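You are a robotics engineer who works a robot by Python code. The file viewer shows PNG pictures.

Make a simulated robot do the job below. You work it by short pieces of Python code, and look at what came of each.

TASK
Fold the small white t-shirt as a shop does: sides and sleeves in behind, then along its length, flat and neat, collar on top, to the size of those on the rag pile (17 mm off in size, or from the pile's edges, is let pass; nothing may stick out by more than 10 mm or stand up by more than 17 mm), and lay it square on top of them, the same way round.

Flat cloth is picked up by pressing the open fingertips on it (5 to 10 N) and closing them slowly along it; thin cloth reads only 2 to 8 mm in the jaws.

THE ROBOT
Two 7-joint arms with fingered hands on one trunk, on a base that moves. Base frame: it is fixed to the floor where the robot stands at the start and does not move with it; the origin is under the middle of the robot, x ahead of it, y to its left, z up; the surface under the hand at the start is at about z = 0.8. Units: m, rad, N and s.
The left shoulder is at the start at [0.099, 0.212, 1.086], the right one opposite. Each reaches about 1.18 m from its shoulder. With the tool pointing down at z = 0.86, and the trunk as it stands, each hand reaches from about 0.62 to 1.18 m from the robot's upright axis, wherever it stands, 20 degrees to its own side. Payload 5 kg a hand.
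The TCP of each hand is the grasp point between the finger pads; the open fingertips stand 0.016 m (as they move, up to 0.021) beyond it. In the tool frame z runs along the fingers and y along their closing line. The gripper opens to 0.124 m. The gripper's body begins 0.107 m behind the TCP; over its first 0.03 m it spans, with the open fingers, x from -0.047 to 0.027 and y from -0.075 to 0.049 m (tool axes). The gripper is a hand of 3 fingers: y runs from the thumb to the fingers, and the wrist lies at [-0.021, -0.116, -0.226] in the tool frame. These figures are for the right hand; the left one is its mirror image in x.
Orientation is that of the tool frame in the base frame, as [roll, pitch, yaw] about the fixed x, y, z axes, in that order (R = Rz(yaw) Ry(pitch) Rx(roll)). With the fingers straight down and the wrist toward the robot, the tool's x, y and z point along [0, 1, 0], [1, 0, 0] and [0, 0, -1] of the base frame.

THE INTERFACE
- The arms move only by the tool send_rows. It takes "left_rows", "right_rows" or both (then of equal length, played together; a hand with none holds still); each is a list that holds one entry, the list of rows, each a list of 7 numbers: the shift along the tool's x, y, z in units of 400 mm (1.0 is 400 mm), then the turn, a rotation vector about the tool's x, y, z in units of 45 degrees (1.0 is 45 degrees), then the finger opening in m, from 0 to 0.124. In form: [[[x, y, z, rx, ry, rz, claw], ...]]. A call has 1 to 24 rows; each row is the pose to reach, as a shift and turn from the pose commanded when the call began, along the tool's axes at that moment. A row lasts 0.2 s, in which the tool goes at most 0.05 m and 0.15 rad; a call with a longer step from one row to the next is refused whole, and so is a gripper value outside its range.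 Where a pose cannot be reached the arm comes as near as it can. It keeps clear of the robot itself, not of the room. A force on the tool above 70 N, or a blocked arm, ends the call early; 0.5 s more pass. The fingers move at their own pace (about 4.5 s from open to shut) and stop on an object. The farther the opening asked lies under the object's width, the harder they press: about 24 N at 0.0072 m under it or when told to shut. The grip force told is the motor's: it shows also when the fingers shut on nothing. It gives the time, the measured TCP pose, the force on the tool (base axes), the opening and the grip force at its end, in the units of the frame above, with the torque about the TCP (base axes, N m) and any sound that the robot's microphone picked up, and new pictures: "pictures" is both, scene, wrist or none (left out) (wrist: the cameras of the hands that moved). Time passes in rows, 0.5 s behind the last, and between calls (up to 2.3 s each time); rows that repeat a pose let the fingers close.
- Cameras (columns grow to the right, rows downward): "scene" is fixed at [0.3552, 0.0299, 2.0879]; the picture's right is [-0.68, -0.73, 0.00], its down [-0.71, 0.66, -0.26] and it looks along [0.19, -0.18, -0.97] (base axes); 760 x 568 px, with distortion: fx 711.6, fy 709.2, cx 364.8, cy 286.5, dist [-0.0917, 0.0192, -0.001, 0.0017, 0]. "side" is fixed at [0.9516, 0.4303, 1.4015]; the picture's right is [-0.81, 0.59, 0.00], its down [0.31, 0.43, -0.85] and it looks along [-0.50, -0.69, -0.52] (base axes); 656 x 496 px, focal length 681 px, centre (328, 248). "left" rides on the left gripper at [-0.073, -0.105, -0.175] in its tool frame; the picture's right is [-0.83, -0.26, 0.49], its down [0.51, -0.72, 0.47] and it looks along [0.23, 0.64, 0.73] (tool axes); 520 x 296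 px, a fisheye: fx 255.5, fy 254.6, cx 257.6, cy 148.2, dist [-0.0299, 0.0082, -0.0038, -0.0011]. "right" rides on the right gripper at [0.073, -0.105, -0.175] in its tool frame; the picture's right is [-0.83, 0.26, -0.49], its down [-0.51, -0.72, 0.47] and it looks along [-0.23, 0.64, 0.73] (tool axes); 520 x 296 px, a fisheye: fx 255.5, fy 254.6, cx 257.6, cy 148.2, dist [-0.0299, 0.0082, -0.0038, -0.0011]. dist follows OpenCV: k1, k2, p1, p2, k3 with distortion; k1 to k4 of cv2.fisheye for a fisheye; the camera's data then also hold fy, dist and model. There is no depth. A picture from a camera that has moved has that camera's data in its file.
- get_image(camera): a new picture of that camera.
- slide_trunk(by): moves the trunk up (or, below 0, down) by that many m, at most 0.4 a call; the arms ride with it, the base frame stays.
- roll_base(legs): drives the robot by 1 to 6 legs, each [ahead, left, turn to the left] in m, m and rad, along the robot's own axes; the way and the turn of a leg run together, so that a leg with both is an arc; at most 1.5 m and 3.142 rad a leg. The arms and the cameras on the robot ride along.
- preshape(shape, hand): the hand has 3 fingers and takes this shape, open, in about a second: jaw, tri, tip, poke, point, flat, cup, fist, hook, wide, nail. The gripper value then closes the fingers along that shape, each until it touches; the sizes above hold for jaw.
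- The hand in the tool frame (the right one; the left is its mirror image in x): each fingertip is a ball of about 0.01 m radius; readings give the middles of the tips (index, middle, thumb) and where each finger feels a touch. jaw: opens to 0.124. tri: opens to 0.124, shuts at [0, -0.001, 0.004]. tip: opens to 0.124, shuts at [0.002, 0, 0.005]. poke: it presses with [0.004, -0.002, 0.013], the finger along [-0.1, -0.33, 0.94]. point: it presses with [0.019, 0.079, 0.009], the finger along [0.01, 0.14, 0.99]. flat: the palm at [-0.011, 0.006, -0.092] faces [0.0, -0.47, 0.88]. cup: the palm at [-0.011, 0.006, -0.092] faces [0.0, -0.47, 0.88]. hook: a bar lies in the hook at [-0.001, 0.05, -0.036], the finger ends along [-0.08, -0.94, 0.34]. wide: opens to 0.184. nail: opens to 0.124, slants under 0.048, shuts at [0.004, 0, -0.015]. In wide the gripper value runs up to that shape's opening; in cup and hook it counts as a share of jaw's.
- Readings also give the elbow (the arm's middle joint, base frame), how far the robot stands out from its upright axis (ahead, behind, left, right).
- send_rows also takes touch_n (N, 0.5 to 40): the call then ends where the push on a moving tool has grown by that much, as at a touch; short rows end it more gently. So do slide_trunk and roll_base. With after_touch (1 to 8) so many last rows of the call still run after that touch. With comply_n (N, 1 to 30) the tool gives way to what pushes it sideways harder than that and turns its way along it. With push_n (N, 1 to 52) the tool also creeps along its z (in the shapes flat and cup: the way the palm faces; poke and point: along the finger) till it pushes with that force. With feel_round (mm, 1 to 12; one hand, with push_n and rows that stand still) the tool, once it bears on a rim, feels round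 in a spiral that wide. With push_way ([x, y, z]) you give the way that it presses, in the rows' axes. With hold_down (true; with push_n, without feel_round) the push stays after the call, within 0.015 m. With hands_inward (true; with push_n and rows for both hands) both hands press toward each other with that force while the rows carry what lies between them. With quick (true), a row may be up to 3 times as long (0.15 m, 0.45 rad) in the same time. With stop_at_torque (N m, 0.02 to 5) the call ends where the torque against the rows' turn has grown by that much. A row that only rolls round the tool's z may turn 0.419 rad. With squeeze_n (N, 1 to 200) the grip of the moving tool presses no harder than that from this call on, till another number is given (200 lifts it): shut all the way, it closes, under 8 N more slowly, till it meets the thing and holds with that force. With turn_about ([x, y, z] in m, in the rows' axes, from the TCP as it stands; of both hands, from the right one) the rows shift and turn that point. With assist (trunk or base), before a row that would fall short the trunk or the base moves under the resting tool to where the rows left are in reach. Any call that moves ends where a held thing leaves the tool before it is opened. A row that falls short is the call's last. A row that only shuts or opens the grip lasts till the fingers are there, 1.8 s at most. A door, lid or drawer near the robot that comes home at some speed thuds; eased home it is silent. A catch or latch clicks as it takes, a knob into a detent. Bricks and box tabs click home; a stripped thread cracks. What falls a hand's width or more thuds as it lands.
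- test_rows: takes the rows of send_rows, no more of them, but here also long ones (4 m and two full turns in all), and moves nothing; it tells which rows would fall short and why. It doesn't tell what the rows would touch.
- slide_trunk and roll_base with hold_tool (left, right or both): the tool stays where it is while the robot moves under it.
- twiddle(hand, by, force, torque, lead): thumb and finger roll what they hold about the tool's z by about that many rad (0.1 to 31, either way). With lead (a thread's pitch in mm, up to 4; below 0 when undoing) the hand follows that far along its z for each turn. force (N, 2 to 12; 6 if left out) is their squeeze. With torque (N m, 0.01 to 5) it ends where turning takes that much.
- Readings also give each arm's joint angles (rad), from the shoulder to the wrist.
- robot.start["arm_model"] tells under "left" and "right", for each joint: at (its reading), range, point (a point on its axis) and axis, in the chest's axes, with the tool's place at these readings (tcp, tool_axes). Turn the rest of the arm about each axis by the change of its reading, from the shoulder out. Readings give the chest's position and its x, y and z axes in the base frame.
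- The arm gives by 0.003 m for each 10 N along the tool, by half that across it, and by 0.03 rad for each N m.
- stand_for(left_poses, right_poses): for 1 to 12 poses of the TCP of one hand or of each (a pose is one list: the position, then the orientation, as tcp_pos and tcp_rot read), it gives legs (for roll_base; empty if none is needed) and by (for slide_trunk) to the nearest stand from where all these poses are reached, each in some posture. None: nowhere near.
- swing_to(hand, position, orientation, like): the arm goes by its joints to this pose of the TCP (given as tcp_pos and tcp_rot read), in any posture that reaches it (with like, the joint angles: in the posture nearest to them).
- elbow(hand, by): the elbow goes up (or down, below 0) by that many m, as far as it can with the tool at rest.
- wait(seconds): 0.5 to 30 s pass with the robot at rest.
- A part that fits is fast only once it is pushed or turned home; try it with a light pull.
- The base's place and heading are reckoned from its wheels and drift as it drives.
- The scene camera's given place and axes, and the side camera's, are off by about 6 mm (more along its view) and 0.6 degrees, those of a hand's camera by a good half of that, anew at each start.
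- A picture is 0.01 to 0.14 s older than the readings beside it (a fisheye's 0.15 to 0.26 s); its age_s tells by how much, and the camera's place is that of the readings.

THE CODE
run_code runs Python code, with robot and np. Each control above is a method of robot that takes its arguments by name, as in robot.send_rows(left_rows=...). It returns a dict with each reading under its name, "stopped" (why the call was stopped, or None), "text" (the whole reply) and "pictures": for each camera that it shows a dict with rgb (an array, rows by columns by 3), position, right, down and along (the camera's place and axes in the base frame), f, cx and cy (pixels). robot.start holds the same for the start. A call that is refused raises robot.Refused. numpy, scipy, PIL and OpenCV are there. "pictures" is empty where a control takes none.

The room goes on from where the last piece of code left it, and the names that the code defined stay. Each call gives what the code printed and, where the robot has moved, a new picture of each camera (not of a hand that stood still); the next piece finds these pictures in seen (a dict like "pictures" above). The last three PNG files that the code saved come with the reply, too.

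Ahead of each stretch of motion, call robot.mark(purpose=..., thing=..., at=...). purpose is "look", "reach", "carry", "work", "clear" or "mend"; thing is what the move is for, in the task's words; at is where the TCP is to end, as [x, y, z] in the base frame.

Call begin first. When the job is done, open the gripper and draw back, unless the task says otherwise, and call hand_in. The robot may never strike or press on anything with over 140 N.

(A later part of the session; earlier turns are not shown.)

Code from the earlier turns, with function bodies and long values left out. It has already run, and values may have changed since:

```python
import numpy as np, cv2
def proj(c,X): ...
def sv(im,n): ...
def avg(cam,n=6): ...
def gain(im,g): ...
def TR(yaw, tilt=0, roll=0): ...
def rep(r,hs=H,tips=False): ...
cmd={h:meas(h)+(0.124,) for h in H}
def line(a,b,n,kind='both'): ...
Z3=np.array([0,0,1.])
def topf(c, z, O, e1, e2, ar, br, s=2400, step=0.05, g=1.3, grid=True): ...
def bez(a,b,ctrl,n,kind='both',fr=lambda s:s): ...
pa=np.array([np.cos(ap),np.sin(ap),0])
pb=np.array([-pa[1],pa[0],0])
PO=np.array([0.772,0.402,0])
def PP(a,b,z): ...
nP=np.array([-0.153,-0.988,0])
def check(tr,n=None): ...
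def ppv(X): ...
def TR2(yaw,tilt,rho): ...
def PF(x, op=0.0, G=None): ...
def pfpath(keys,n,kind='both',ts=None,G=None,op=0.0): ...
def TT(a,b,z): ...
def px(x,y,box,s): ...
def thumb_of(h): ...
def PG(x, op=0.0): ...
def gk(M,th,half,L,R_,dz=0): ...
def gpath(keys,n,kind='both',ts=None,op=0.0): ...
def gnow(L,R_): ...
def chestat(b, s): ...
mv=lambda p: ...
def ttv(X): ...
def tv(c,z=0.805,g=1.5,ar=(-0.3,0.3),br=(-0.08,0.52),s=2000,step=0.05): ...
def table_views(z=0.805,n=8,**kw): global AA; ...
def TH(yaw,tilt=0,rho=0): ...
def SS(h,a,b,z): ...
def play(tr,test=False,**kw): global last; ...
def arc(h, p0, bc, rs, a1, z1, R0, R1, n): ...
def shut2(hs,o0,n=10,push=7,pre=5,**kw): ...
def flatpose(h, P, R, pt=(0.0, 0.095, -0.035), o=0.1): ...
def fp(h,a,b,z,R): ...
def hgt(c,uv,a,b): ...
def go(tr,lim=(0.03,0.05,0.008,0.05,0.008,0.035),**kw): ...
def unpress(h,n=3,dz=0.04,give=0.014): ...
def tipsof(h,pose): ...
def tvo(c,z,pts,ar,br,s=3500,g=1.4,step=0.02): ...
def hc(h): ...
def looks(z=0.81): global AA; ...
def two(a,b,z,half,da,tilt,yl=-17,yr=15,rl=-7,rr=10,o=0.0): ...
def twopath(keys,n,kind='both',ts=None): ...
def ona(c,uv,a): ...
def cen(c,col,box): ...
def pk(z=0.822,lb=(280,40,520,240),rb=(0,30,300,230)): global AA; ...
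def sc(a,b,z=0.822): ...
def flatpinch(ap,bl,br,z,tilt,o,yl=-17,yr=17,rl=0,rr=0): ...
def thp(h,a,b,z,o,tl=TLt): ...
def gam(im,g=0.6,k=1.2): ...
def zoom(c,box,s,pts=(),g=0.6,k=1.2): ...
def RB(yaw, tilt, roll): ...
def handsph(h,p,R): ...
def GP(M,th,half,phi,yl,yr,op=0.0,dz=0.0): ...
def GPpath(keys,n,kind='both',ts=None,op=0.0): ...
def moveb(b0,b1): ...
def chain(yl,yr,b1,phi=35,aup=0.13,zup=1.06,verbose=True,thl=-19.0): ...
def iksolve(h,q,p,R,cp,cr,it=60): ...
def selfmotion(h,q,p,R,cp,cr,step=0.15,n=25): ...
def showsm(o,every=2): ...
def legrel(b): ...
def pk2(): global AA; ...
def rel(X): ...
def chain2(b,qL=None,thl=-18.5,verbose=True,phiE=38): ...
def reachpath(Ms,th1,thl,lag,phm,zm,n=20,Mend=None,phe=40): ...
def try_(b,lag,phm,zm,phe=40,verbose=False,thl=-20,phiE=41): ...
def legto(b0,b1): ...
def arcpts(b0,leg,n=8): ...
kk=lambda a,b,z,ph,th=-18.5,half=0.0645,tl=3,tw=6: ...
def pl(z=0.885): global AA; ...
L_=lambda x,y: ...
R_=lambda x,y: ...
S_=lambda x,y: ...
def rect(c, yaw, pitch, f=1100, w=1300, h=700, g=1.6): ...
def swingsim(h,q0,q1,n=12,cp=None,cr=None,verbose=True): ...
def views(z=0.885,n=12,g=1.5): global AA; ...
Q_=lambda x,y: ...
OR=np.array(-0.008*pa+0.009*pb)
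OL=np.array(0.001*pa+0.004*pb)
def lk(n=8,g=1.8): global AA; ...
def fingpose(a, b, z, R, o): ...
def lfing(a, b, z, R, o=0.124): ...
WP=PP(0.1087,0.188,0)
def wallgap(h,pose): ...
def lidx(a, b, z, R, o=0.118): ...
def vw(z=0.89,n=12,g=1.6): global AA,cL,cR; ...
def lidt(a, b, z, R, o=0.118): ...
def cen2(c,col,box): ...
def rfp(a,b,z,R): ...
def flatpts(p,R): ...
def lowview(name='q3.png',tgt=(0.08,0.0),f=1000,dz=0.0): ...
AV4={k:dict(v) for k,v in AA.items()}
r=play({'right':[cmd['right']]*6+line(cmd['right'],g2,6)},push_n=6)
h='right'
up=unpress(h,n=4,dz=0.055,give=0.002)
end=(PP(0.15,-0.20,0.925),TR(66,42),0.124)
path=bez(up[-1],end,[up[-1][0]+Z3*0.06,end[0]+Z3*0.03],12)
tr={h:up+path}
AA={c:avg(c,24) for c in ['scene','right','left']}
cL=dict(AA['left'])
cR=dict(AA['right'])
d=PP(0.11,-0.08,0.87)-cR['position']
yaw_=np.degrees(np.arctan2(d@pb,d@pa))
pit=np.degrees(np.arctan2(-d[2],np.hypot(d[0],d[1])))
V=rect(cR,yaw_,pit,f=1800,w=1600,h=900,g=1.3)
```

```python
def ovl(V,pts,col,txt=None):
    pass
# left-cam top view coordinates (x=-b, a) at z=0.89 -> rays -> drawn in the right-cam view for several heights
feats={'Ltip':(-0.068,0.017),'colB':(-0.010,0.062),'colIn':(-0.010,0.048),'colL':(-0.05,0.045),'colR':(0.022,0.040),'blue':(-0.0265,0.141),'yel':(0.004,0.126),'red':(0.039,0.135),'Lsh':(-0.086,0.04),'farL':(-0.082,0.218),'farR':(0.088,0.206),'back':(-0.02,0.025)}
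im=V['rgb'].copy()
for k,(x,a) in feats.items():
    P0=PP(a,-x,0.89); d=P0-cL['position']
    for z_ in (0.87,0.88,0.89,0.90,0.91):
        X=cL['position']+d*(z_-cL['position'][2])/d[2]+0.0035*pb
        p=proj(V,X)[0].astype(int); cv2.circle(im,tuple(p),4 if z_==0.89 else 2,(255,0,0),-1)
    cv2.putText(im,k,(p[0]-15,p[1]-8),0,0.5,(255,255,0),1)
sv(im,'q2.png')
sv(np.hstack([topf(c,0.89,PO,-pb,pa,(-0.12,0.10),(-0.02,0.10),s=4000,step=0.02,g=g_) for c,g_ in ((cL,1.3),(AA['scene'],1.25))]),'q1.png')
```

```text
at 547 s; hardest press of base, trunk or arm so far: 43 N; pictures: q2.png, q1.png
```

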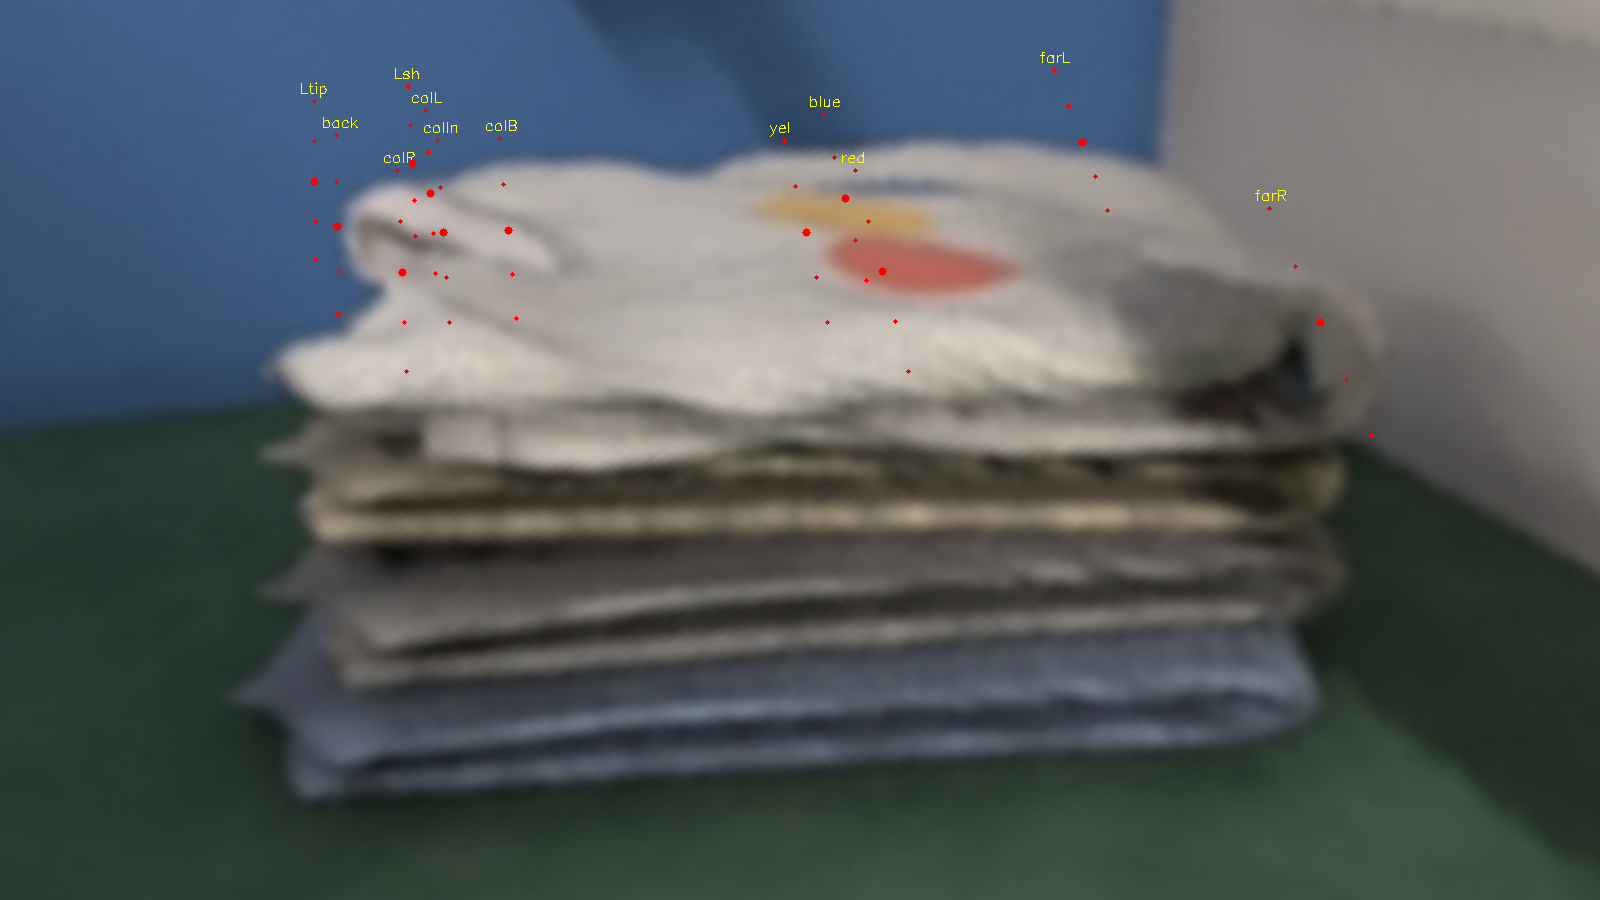

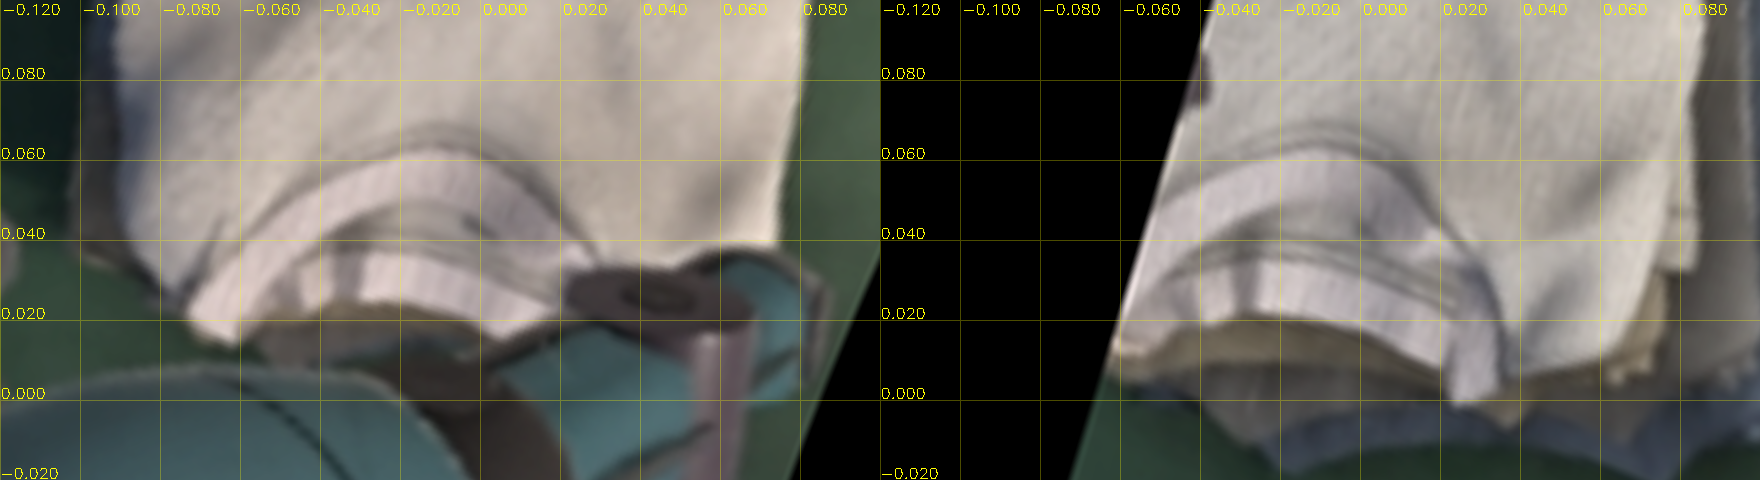

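```python
c0=dict(AV4['right']); c0['position']=c0['position']+OR
V0=rect(c0,yaw_,pit,f=1800,w=1600,h=900,g=1.3)
a_=V0['rgb'][100:560].copy(); b_=V['rgb'][100:560].copy()
for im in (a_,b_):
    for y in range(0,460,40): cv2.line(im,(0,y),(1600,y),(255,255,0),1)
sv(np.vstack([a_,b_]),'q2.png')
c1=dict(AV4['left']); c1['position']=c1['position']+OL
sv(np.hstack([topf(c,0.89,PO,-pb,pa,(-0.13,0.12),(-0.02,0.25),s=3200,step=0.02,g=1.5) for c in (c1,cL)]),'q1.png')
```

```text
at 547 s; hardest press of base, trunk or arm so far: 43 N; pictures: q2.png, q1.png
```

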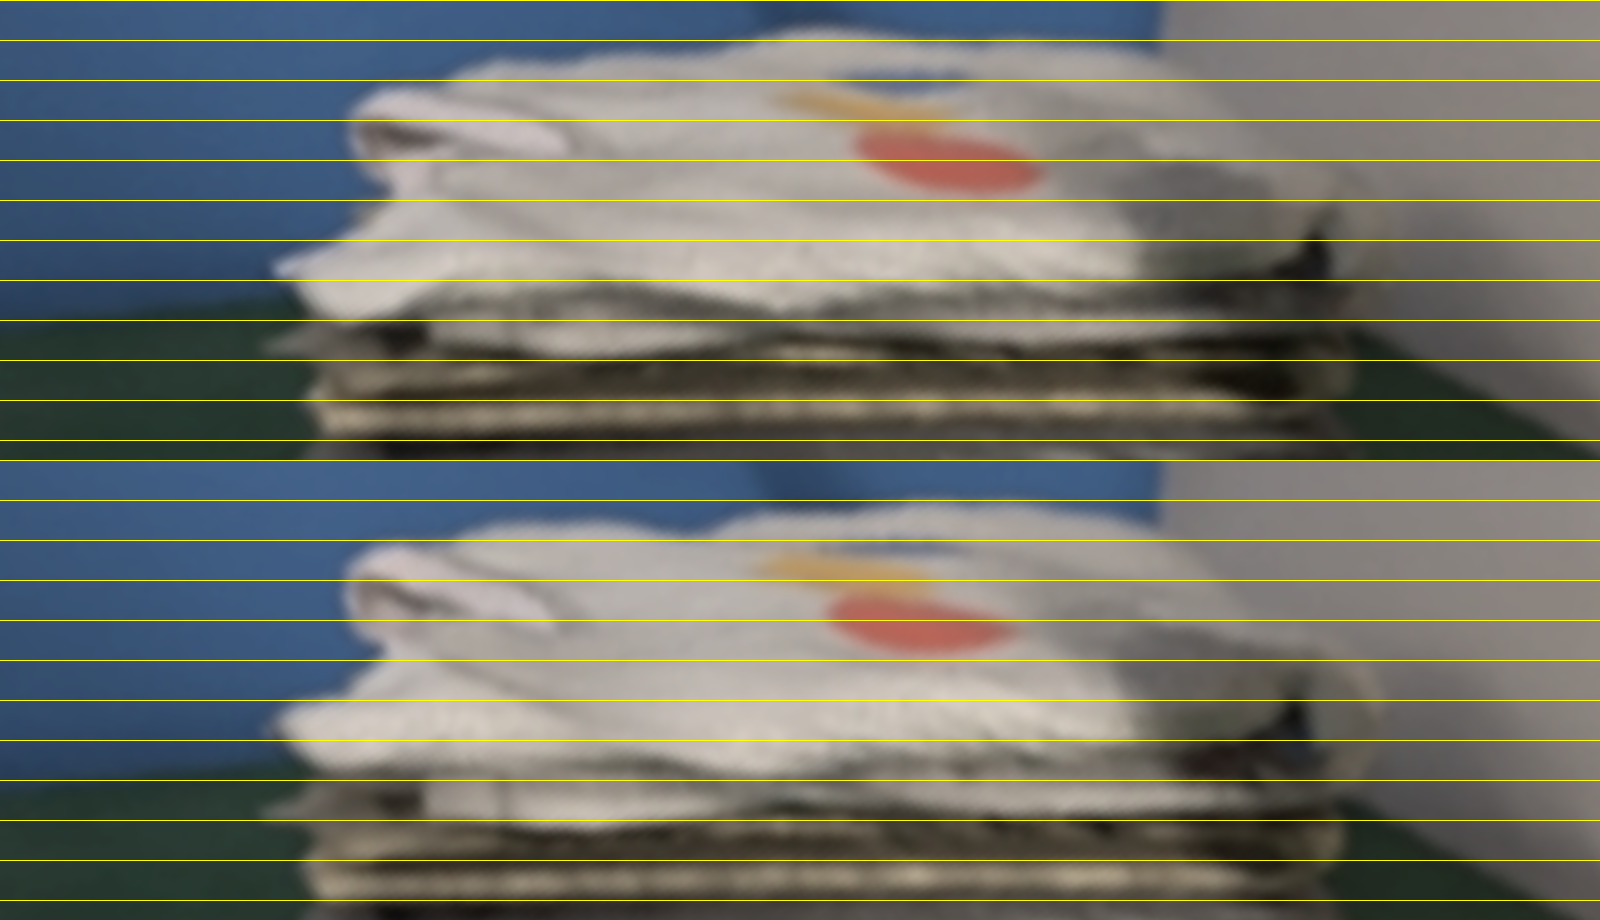

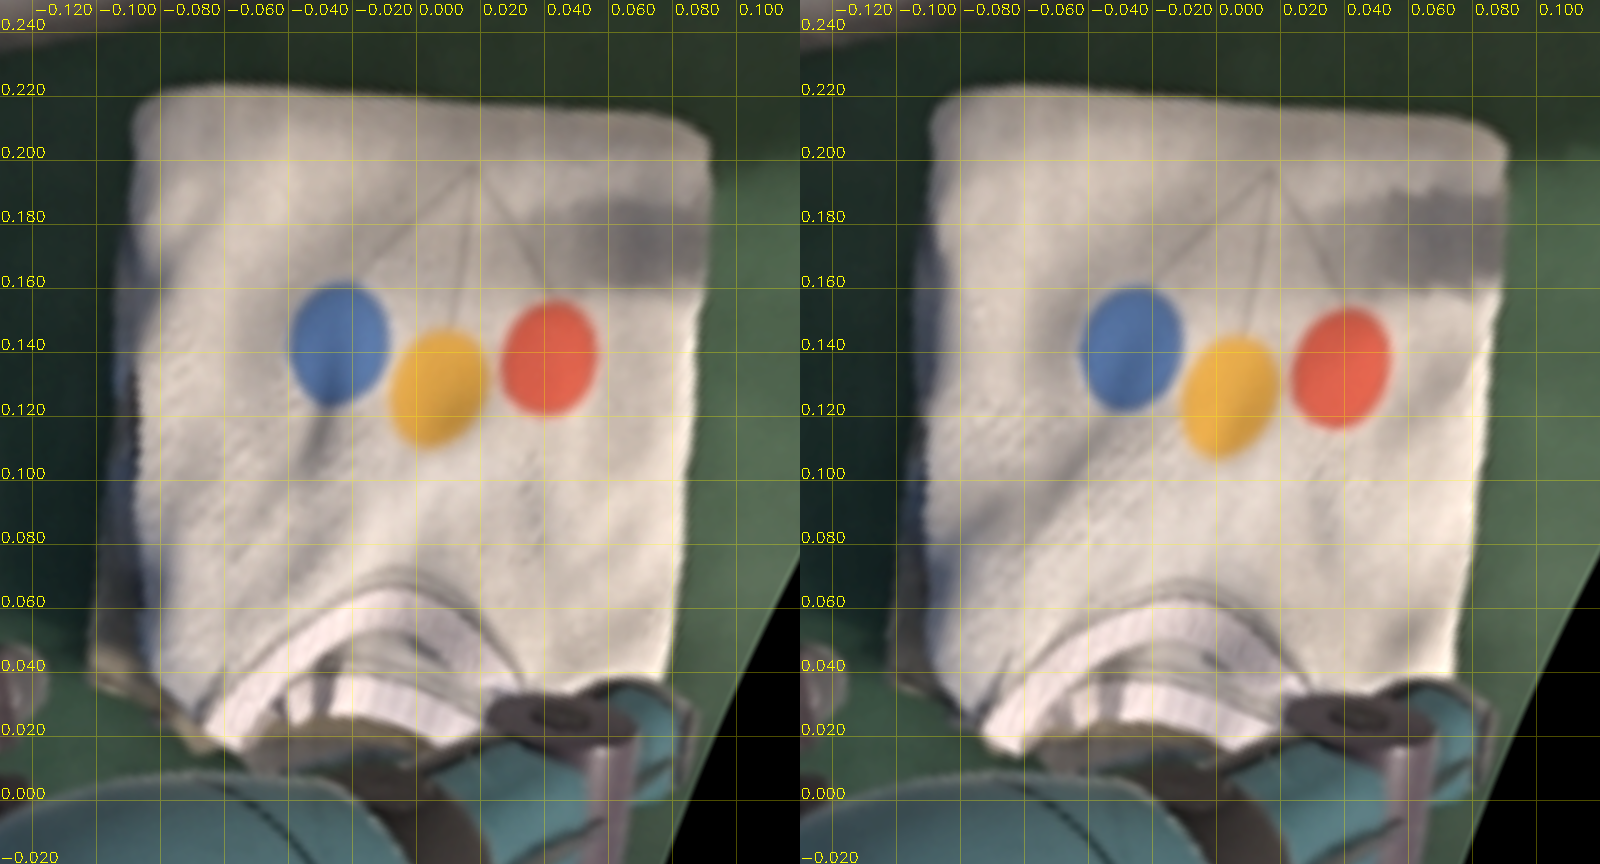

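```python
eL=(PP(-0.14,-0.035,1.0),TR2(38,14,-6),0.124)
eR=(PP(0.05,-0.29,0.97),TR(56,36),0.124)
tr={'left':bez(cmd['left'],eL,[cmd['left'][0]-0.05*pa-0.05*pb+0.01*Z3],12),'right':line(cmd['right'],eR,12)}
m=check(tr,6); print(m.round(3))
print([wallgap('left',p) for p in tr['left'][::3]])
print(play(tr,test=True)[:300])
```

```text
Lpanel Lwall Ltab Rwall Rtab mutual mgL mgR errL errR
0 [ 0.045  0.263  0.309  0.198  0.156  0.241  0.565  0.504 -0.002 -0.002] [0.2  0.5  1.17] [ 0.54 -0.49  1.05]
1 [ 0.045  0.357  0.281  0.261  0.159  0.212  0.577  0.283 -0.002 -0.002] [0.08 0.55 1.15] [ 0.51 -0.52  1.04]
[ 0.045  0.263  0.281  0.198  0.156  0.212  0.565  0.283 -0.002 -0.002]
[[0.048, 0.029, 0.035, 0.038, 0.03], [0.068, 0.054, 0.071, 0.075, 0.045], [0.092, 0.085, 0.113, 0.119, 0.063], [0.113, 0.112, 0.148, 0.154, 0.08]]
every row is in reach
left fingertips at the last pose, as now bent (base frame): [[0.679, 0.457, 1.011], [0.603, 0.42, 1.053], [0.577, 0.373, 0.98]]
right fingertips at the last pose, as now bent (base frame): [[0.754, 0.186, 1.064], [0.787, 0.18, 1.066], [0.693, 0.158, 1.058]]
at 547 s; hardest press of base, trunk or arm so far: 43 N; pictures: scene, side
```

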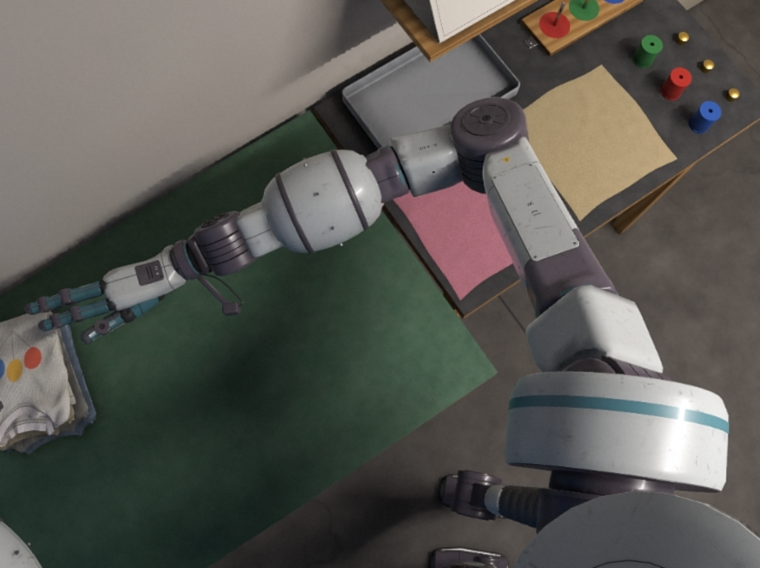

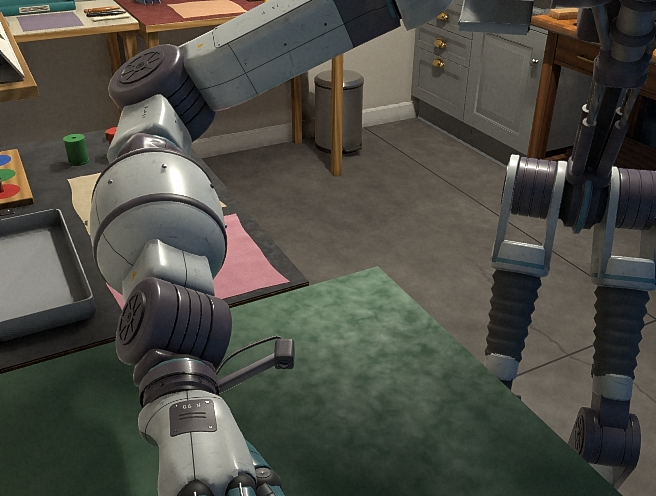

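```python
print(WP,nP)
for e in ([0.29,0.43,1.19],[0.2,0.5,1.17],[0.08,0.55,1.15]): print(round(float((np.array(e)-WP)@nP),3))
```

```text
[0.9375 0.5426 0.    ] [-0.153 -0.988  0.   ]
0.21
0.155
0.124
at 547 s; hardest press of base, trunk or arm so far: 43 N; pictures: none, as the robot has not moved
```

```python
for (a,b,z),R in [((-0.10,-0.06,1.02),TR2(45,12,-10)),((-0.10,-0.06,1.02),TR2(38,14,-6)),((-0.09,-0.05,1.03),TR2(55,10,-18)),((-0.10,-0.08,1.02),TR2(30,14,0))]:
    eL=(PP(a,b,z),R,0.124)
    tr={'left':bez(cmd['left'],eL,[cmd['left'][0]-0.04*pa-0.05*pb+0.01*Z3],10),'right':line(cmd['right'],eR,10)}
    m=check(tr,5)
```

```text
Lpanel Lwall Ltab Rwall Rtab mutual mgL mgR errL errR
0 [ 0.047  0.263  0.309  0.2    0.157  0.238  0.564  0.504 -0.002 -0.002] [0.22 0.49 1.17] [ 0.54 -0.49  1.05]
1 [ 0.053  0.345  0.301  0.264  0.158  0.18   0.574  0.283 -0.001 -0.002] [0.13 0.53 1.16] [ 0.51 -0.52  1.04]
   Lpanel Lwall Ltab Rwall Rtab mutual mgL mgR errL errR
0 [ 0.047  0.263  0.309  0.2    0.157  0.234  0.566  0.504 -0.002 -0.002] [0.21 0.49 1.17] [ 0.54 -0.49  1.05]
1 [ 0.051  0.343  0.301  0.264  0.158  0.18   0.603  0.283 -0.001 -0.002] [0.12 0.54 1.16] [ 0.51 -0.52  1.04]
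   Lpanel Lwall Ltab Rwall Rtab mutual mgL mgR errL errR
0 [ 0.047  0.264  0.309  0.2    0.157  0.249  0.563  0.504 -0.001 -0.002] [0.21 0.49 1.16] [ 0.54 -0.49  1.05]
1 [ 0.057  0.346  0.307  0.264  0.158  0.193  0.537  0.283 -0.002 -0.002] [0.14 0.53 1.15] [ 0.51 -0.52  1.04]
   Lpanel Lwall Ltab Rwall Rtab mutual mgL mgR errL errR
0 [ 0.047  0.263  0.31   0.2    0.157  0.226  0.566  0.504 -0.002 -0.002] [0.22 0.49 1.17] [ 0.54 -0.49  1.05]
1 [ 0.049  0.34   0.303  0.264  0.158  0.172  0.578  0.283 -0.001 -0.002] [0.13 0.54 1.17] [ 0.51 -0.52  1.04]
at 547 s; hardest press of base, trunk or arm so far: 43 N; pictures: none, as the robot has not moved
```

```python
eL=(PP(-0.09,-0.05,1.03),TR2(55,10,-18),0.124)
tr={'left':bez(cmd['left'],eL,[cmd['left'][0]-0.04*pa-0.05*pb+0.01*Z3],10),'right':line(cmd['right'],eR,10)}
robot.mark(purpose='clear',thing='small white t-shirt',at=eR[0].round(3).tolist())
r=go(tr); rep(r)
last=r=robot.preshape(shape='jaw',hand='right'); rep(r,tips=True)
print(r['left_elbow'],r['right_elbow'])
vw(0.89,n=16); V=lowview(tgt=(0.11,0),f=2000)
```

```text
Lpanel Lwall Ltab Rwall Rtab mutual mgL mgR errL errR
0 [ 0.047  0.264  0.307  0.2    0.157  0.193  0.537  0.283 -0.002 -0.002] [0.14 0.53 1.15] [ 0.51 -0.52  1.04]
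t 550.5 stopped None
  left [0.67   0.3862 1.0305] yaw 58.1 z [ 0.347 -0.036 -0.937] F [0.8, -0.4, -1.2] op 0.122 gf 0.0 
  right [0.7228 0.1124 0.9702] yaw 55.4 z [ 0.322  0.488 -0.811] F [0.0, 0.3, 0.1] op 0.0 gf 0.1 
   {"left joints allow a turn about the tool's z of": [1.222, -1.571], "right joints allow a turn about the tool's z of": [2.443, -0.524], 'hardest press of base, trunk or arm so far': '43 N'}
t 551.4 stopped None
  left [0.67   0.3861 1.0304] yaw 58.1 z [ 0.347 -0.036 -0.937] F [0.9, -0.3, -1.1] op 0.122 gf 0.1 [[0.0002, 0.0715, 0.0032], [0.0128, -0.0044, -0.0566], [0.0001, -0.0712, 0.0018]]
  right [0.7228 0.1123 0.9703] yaw 55.5 z [ 0.322  0.488 -0.811] F [0.3, -0.1, -0.5] op 0.118 gf 0.1 [[0.0093, 0.0723, 0.0033], [-0.0153, 0.0769, 0.0046], [0.0103, -0.0641, 0.0052]]
   {'hardest press of base, trunk or arm so far': '43 N'}
[0.136, 0.5299, 1.153] [0.509, -0.5161, 1.0491]
right cam [-0.074  -0.4426  1.0506] 19.1
at 551 s; hardest press of base, trunk or arm so far: 43 N; pictures: scene, right, left, side, q1.png, q2.png, q3.png
```

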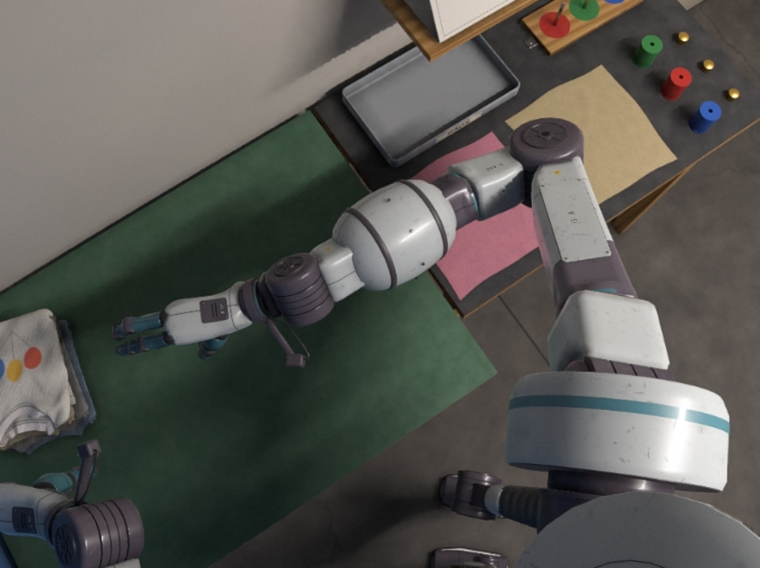

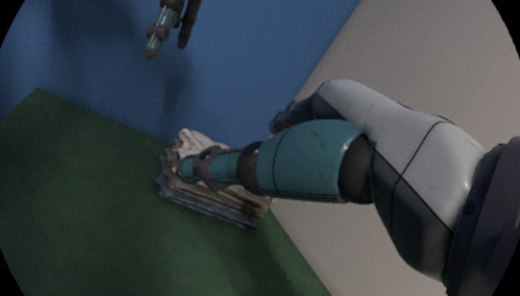

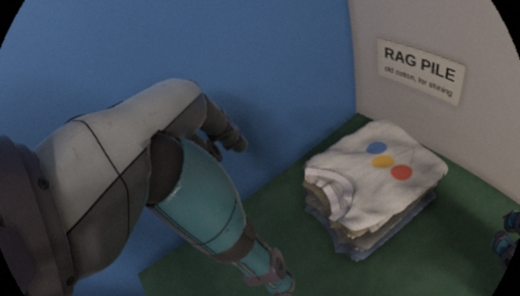

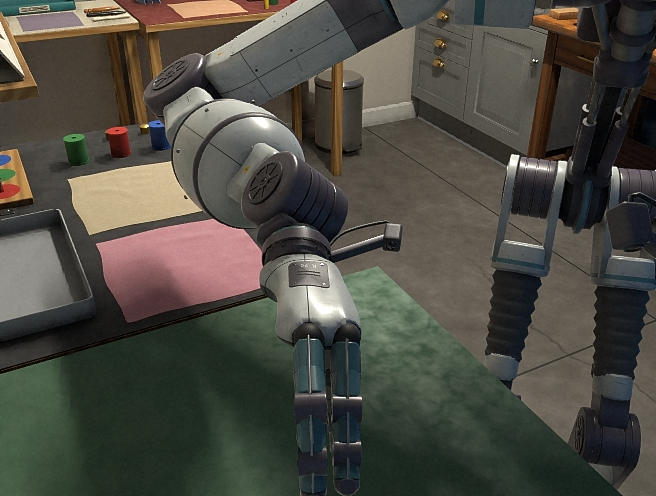

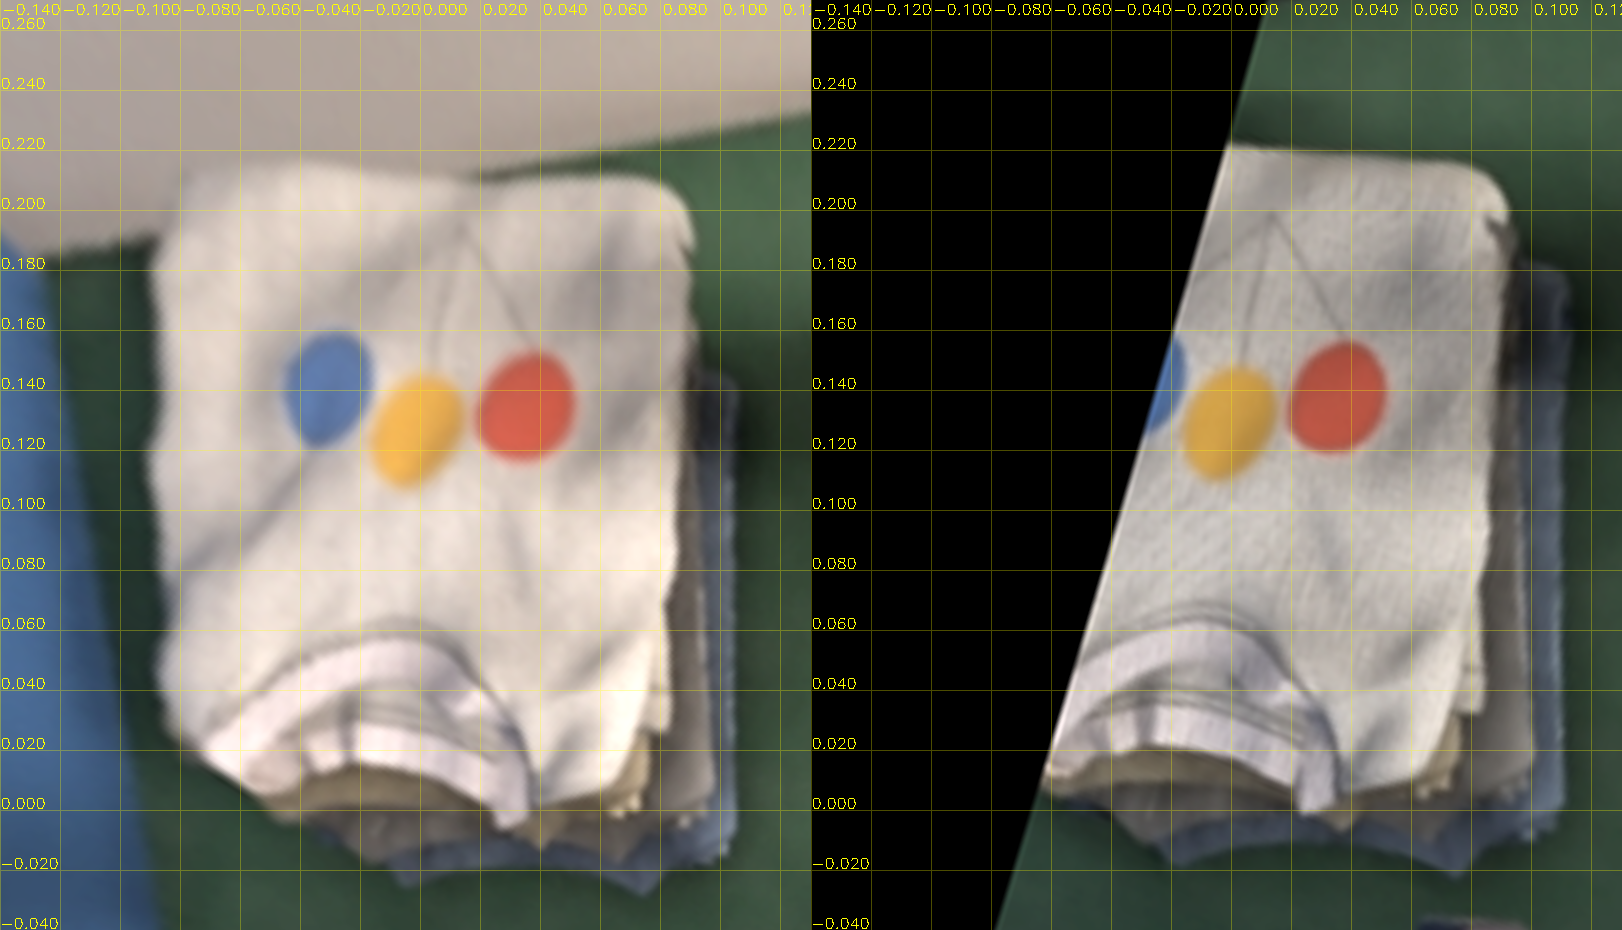

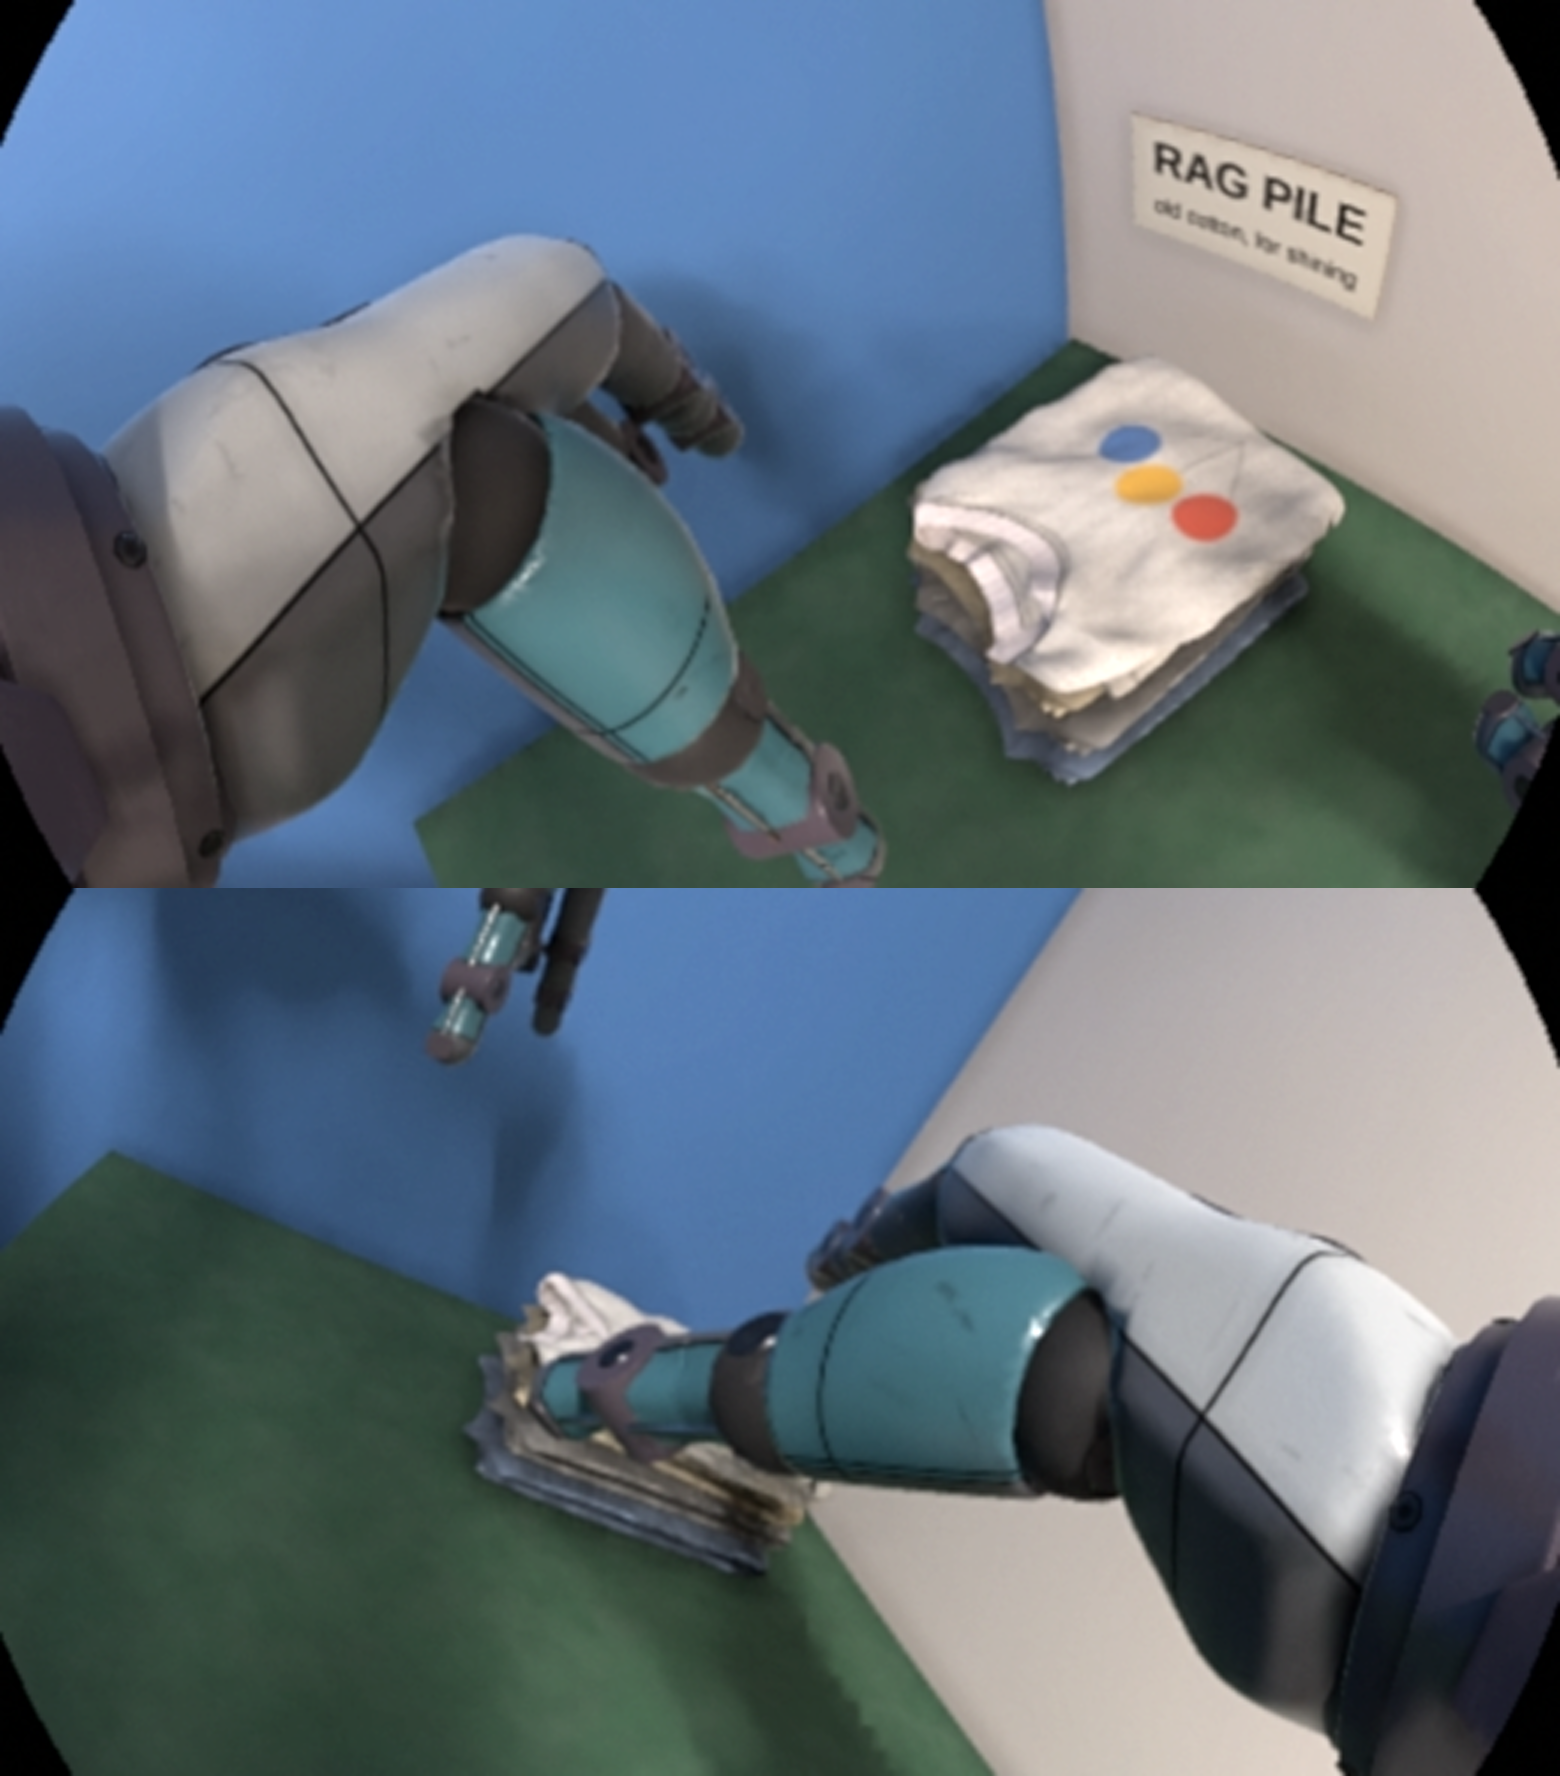

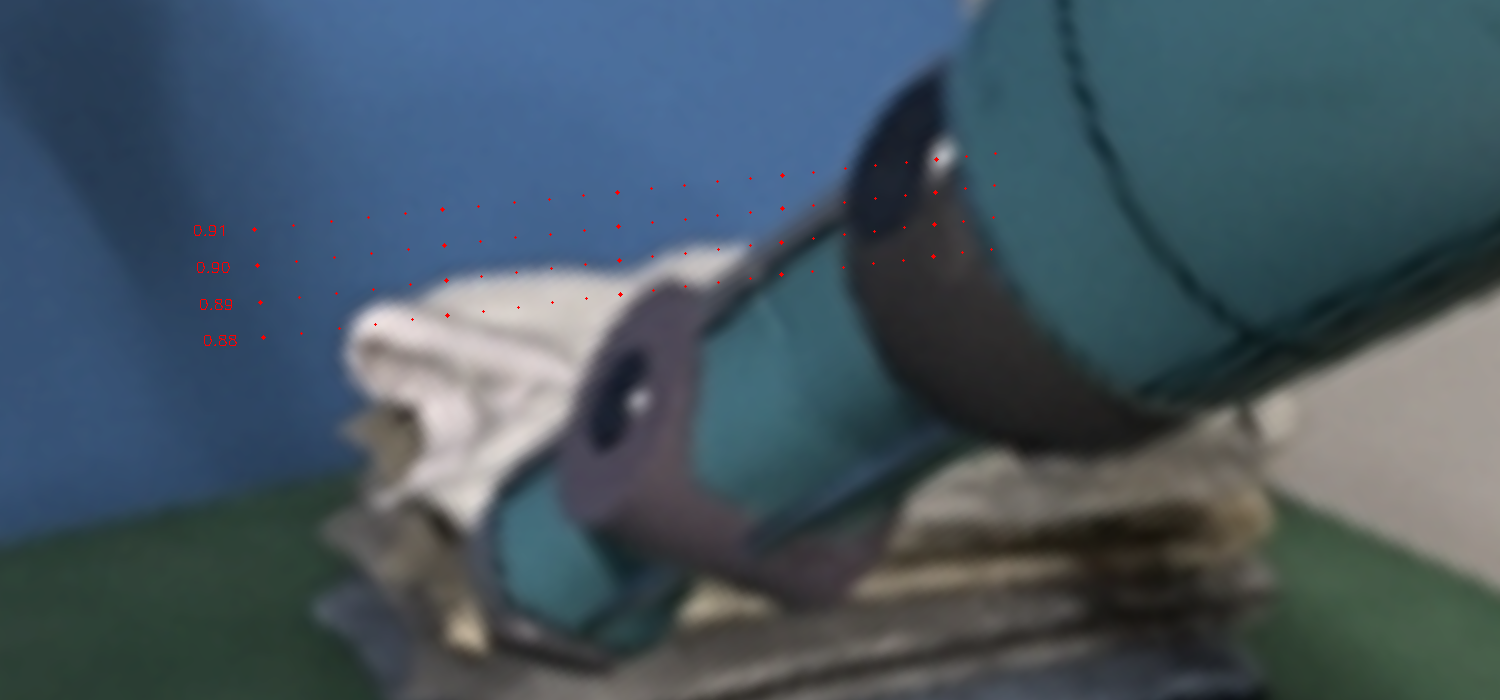

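```python
s0=robot.start['pictures']['scene']['rgb']; s1=AA['scene']['rgb']
sv(np.hstack([gain(s0,1.2),gain(s1,1.2)]),'q1.png')
```

```text
at 551 s; hardest press of base, trunk or arm so far: 43 N; pictures: q1.png
```

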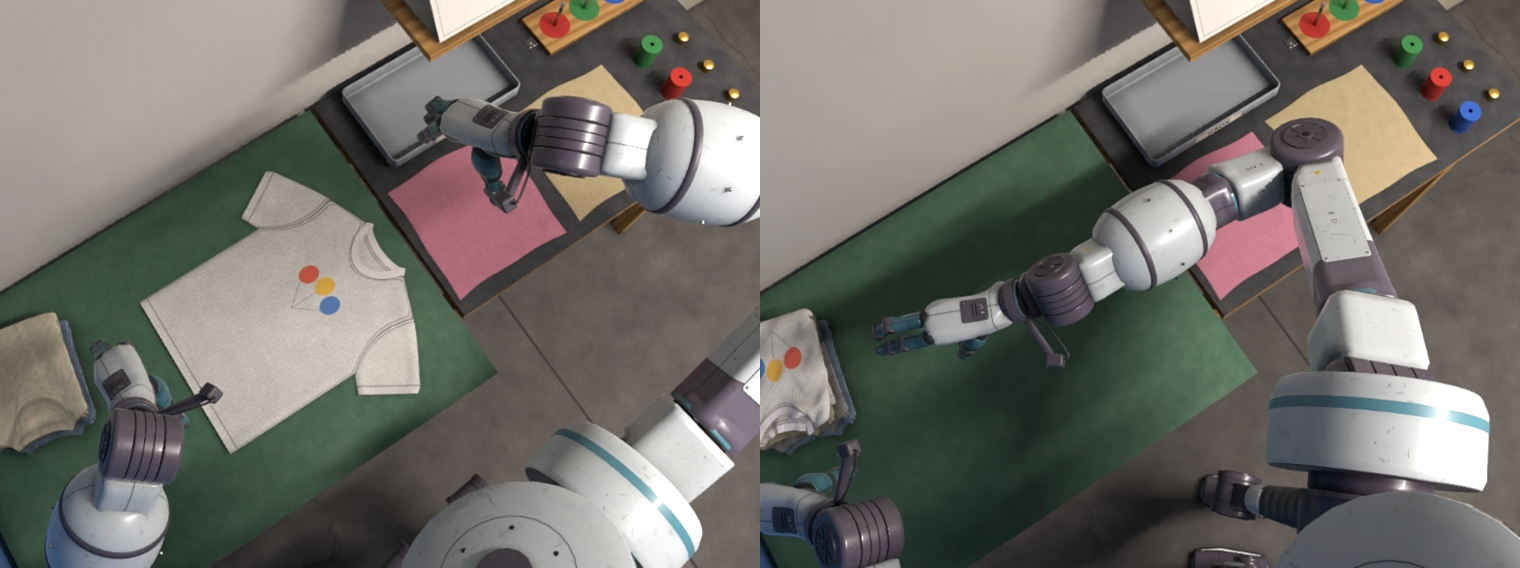

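Request:
hand_in()

```text
Handed in.
```

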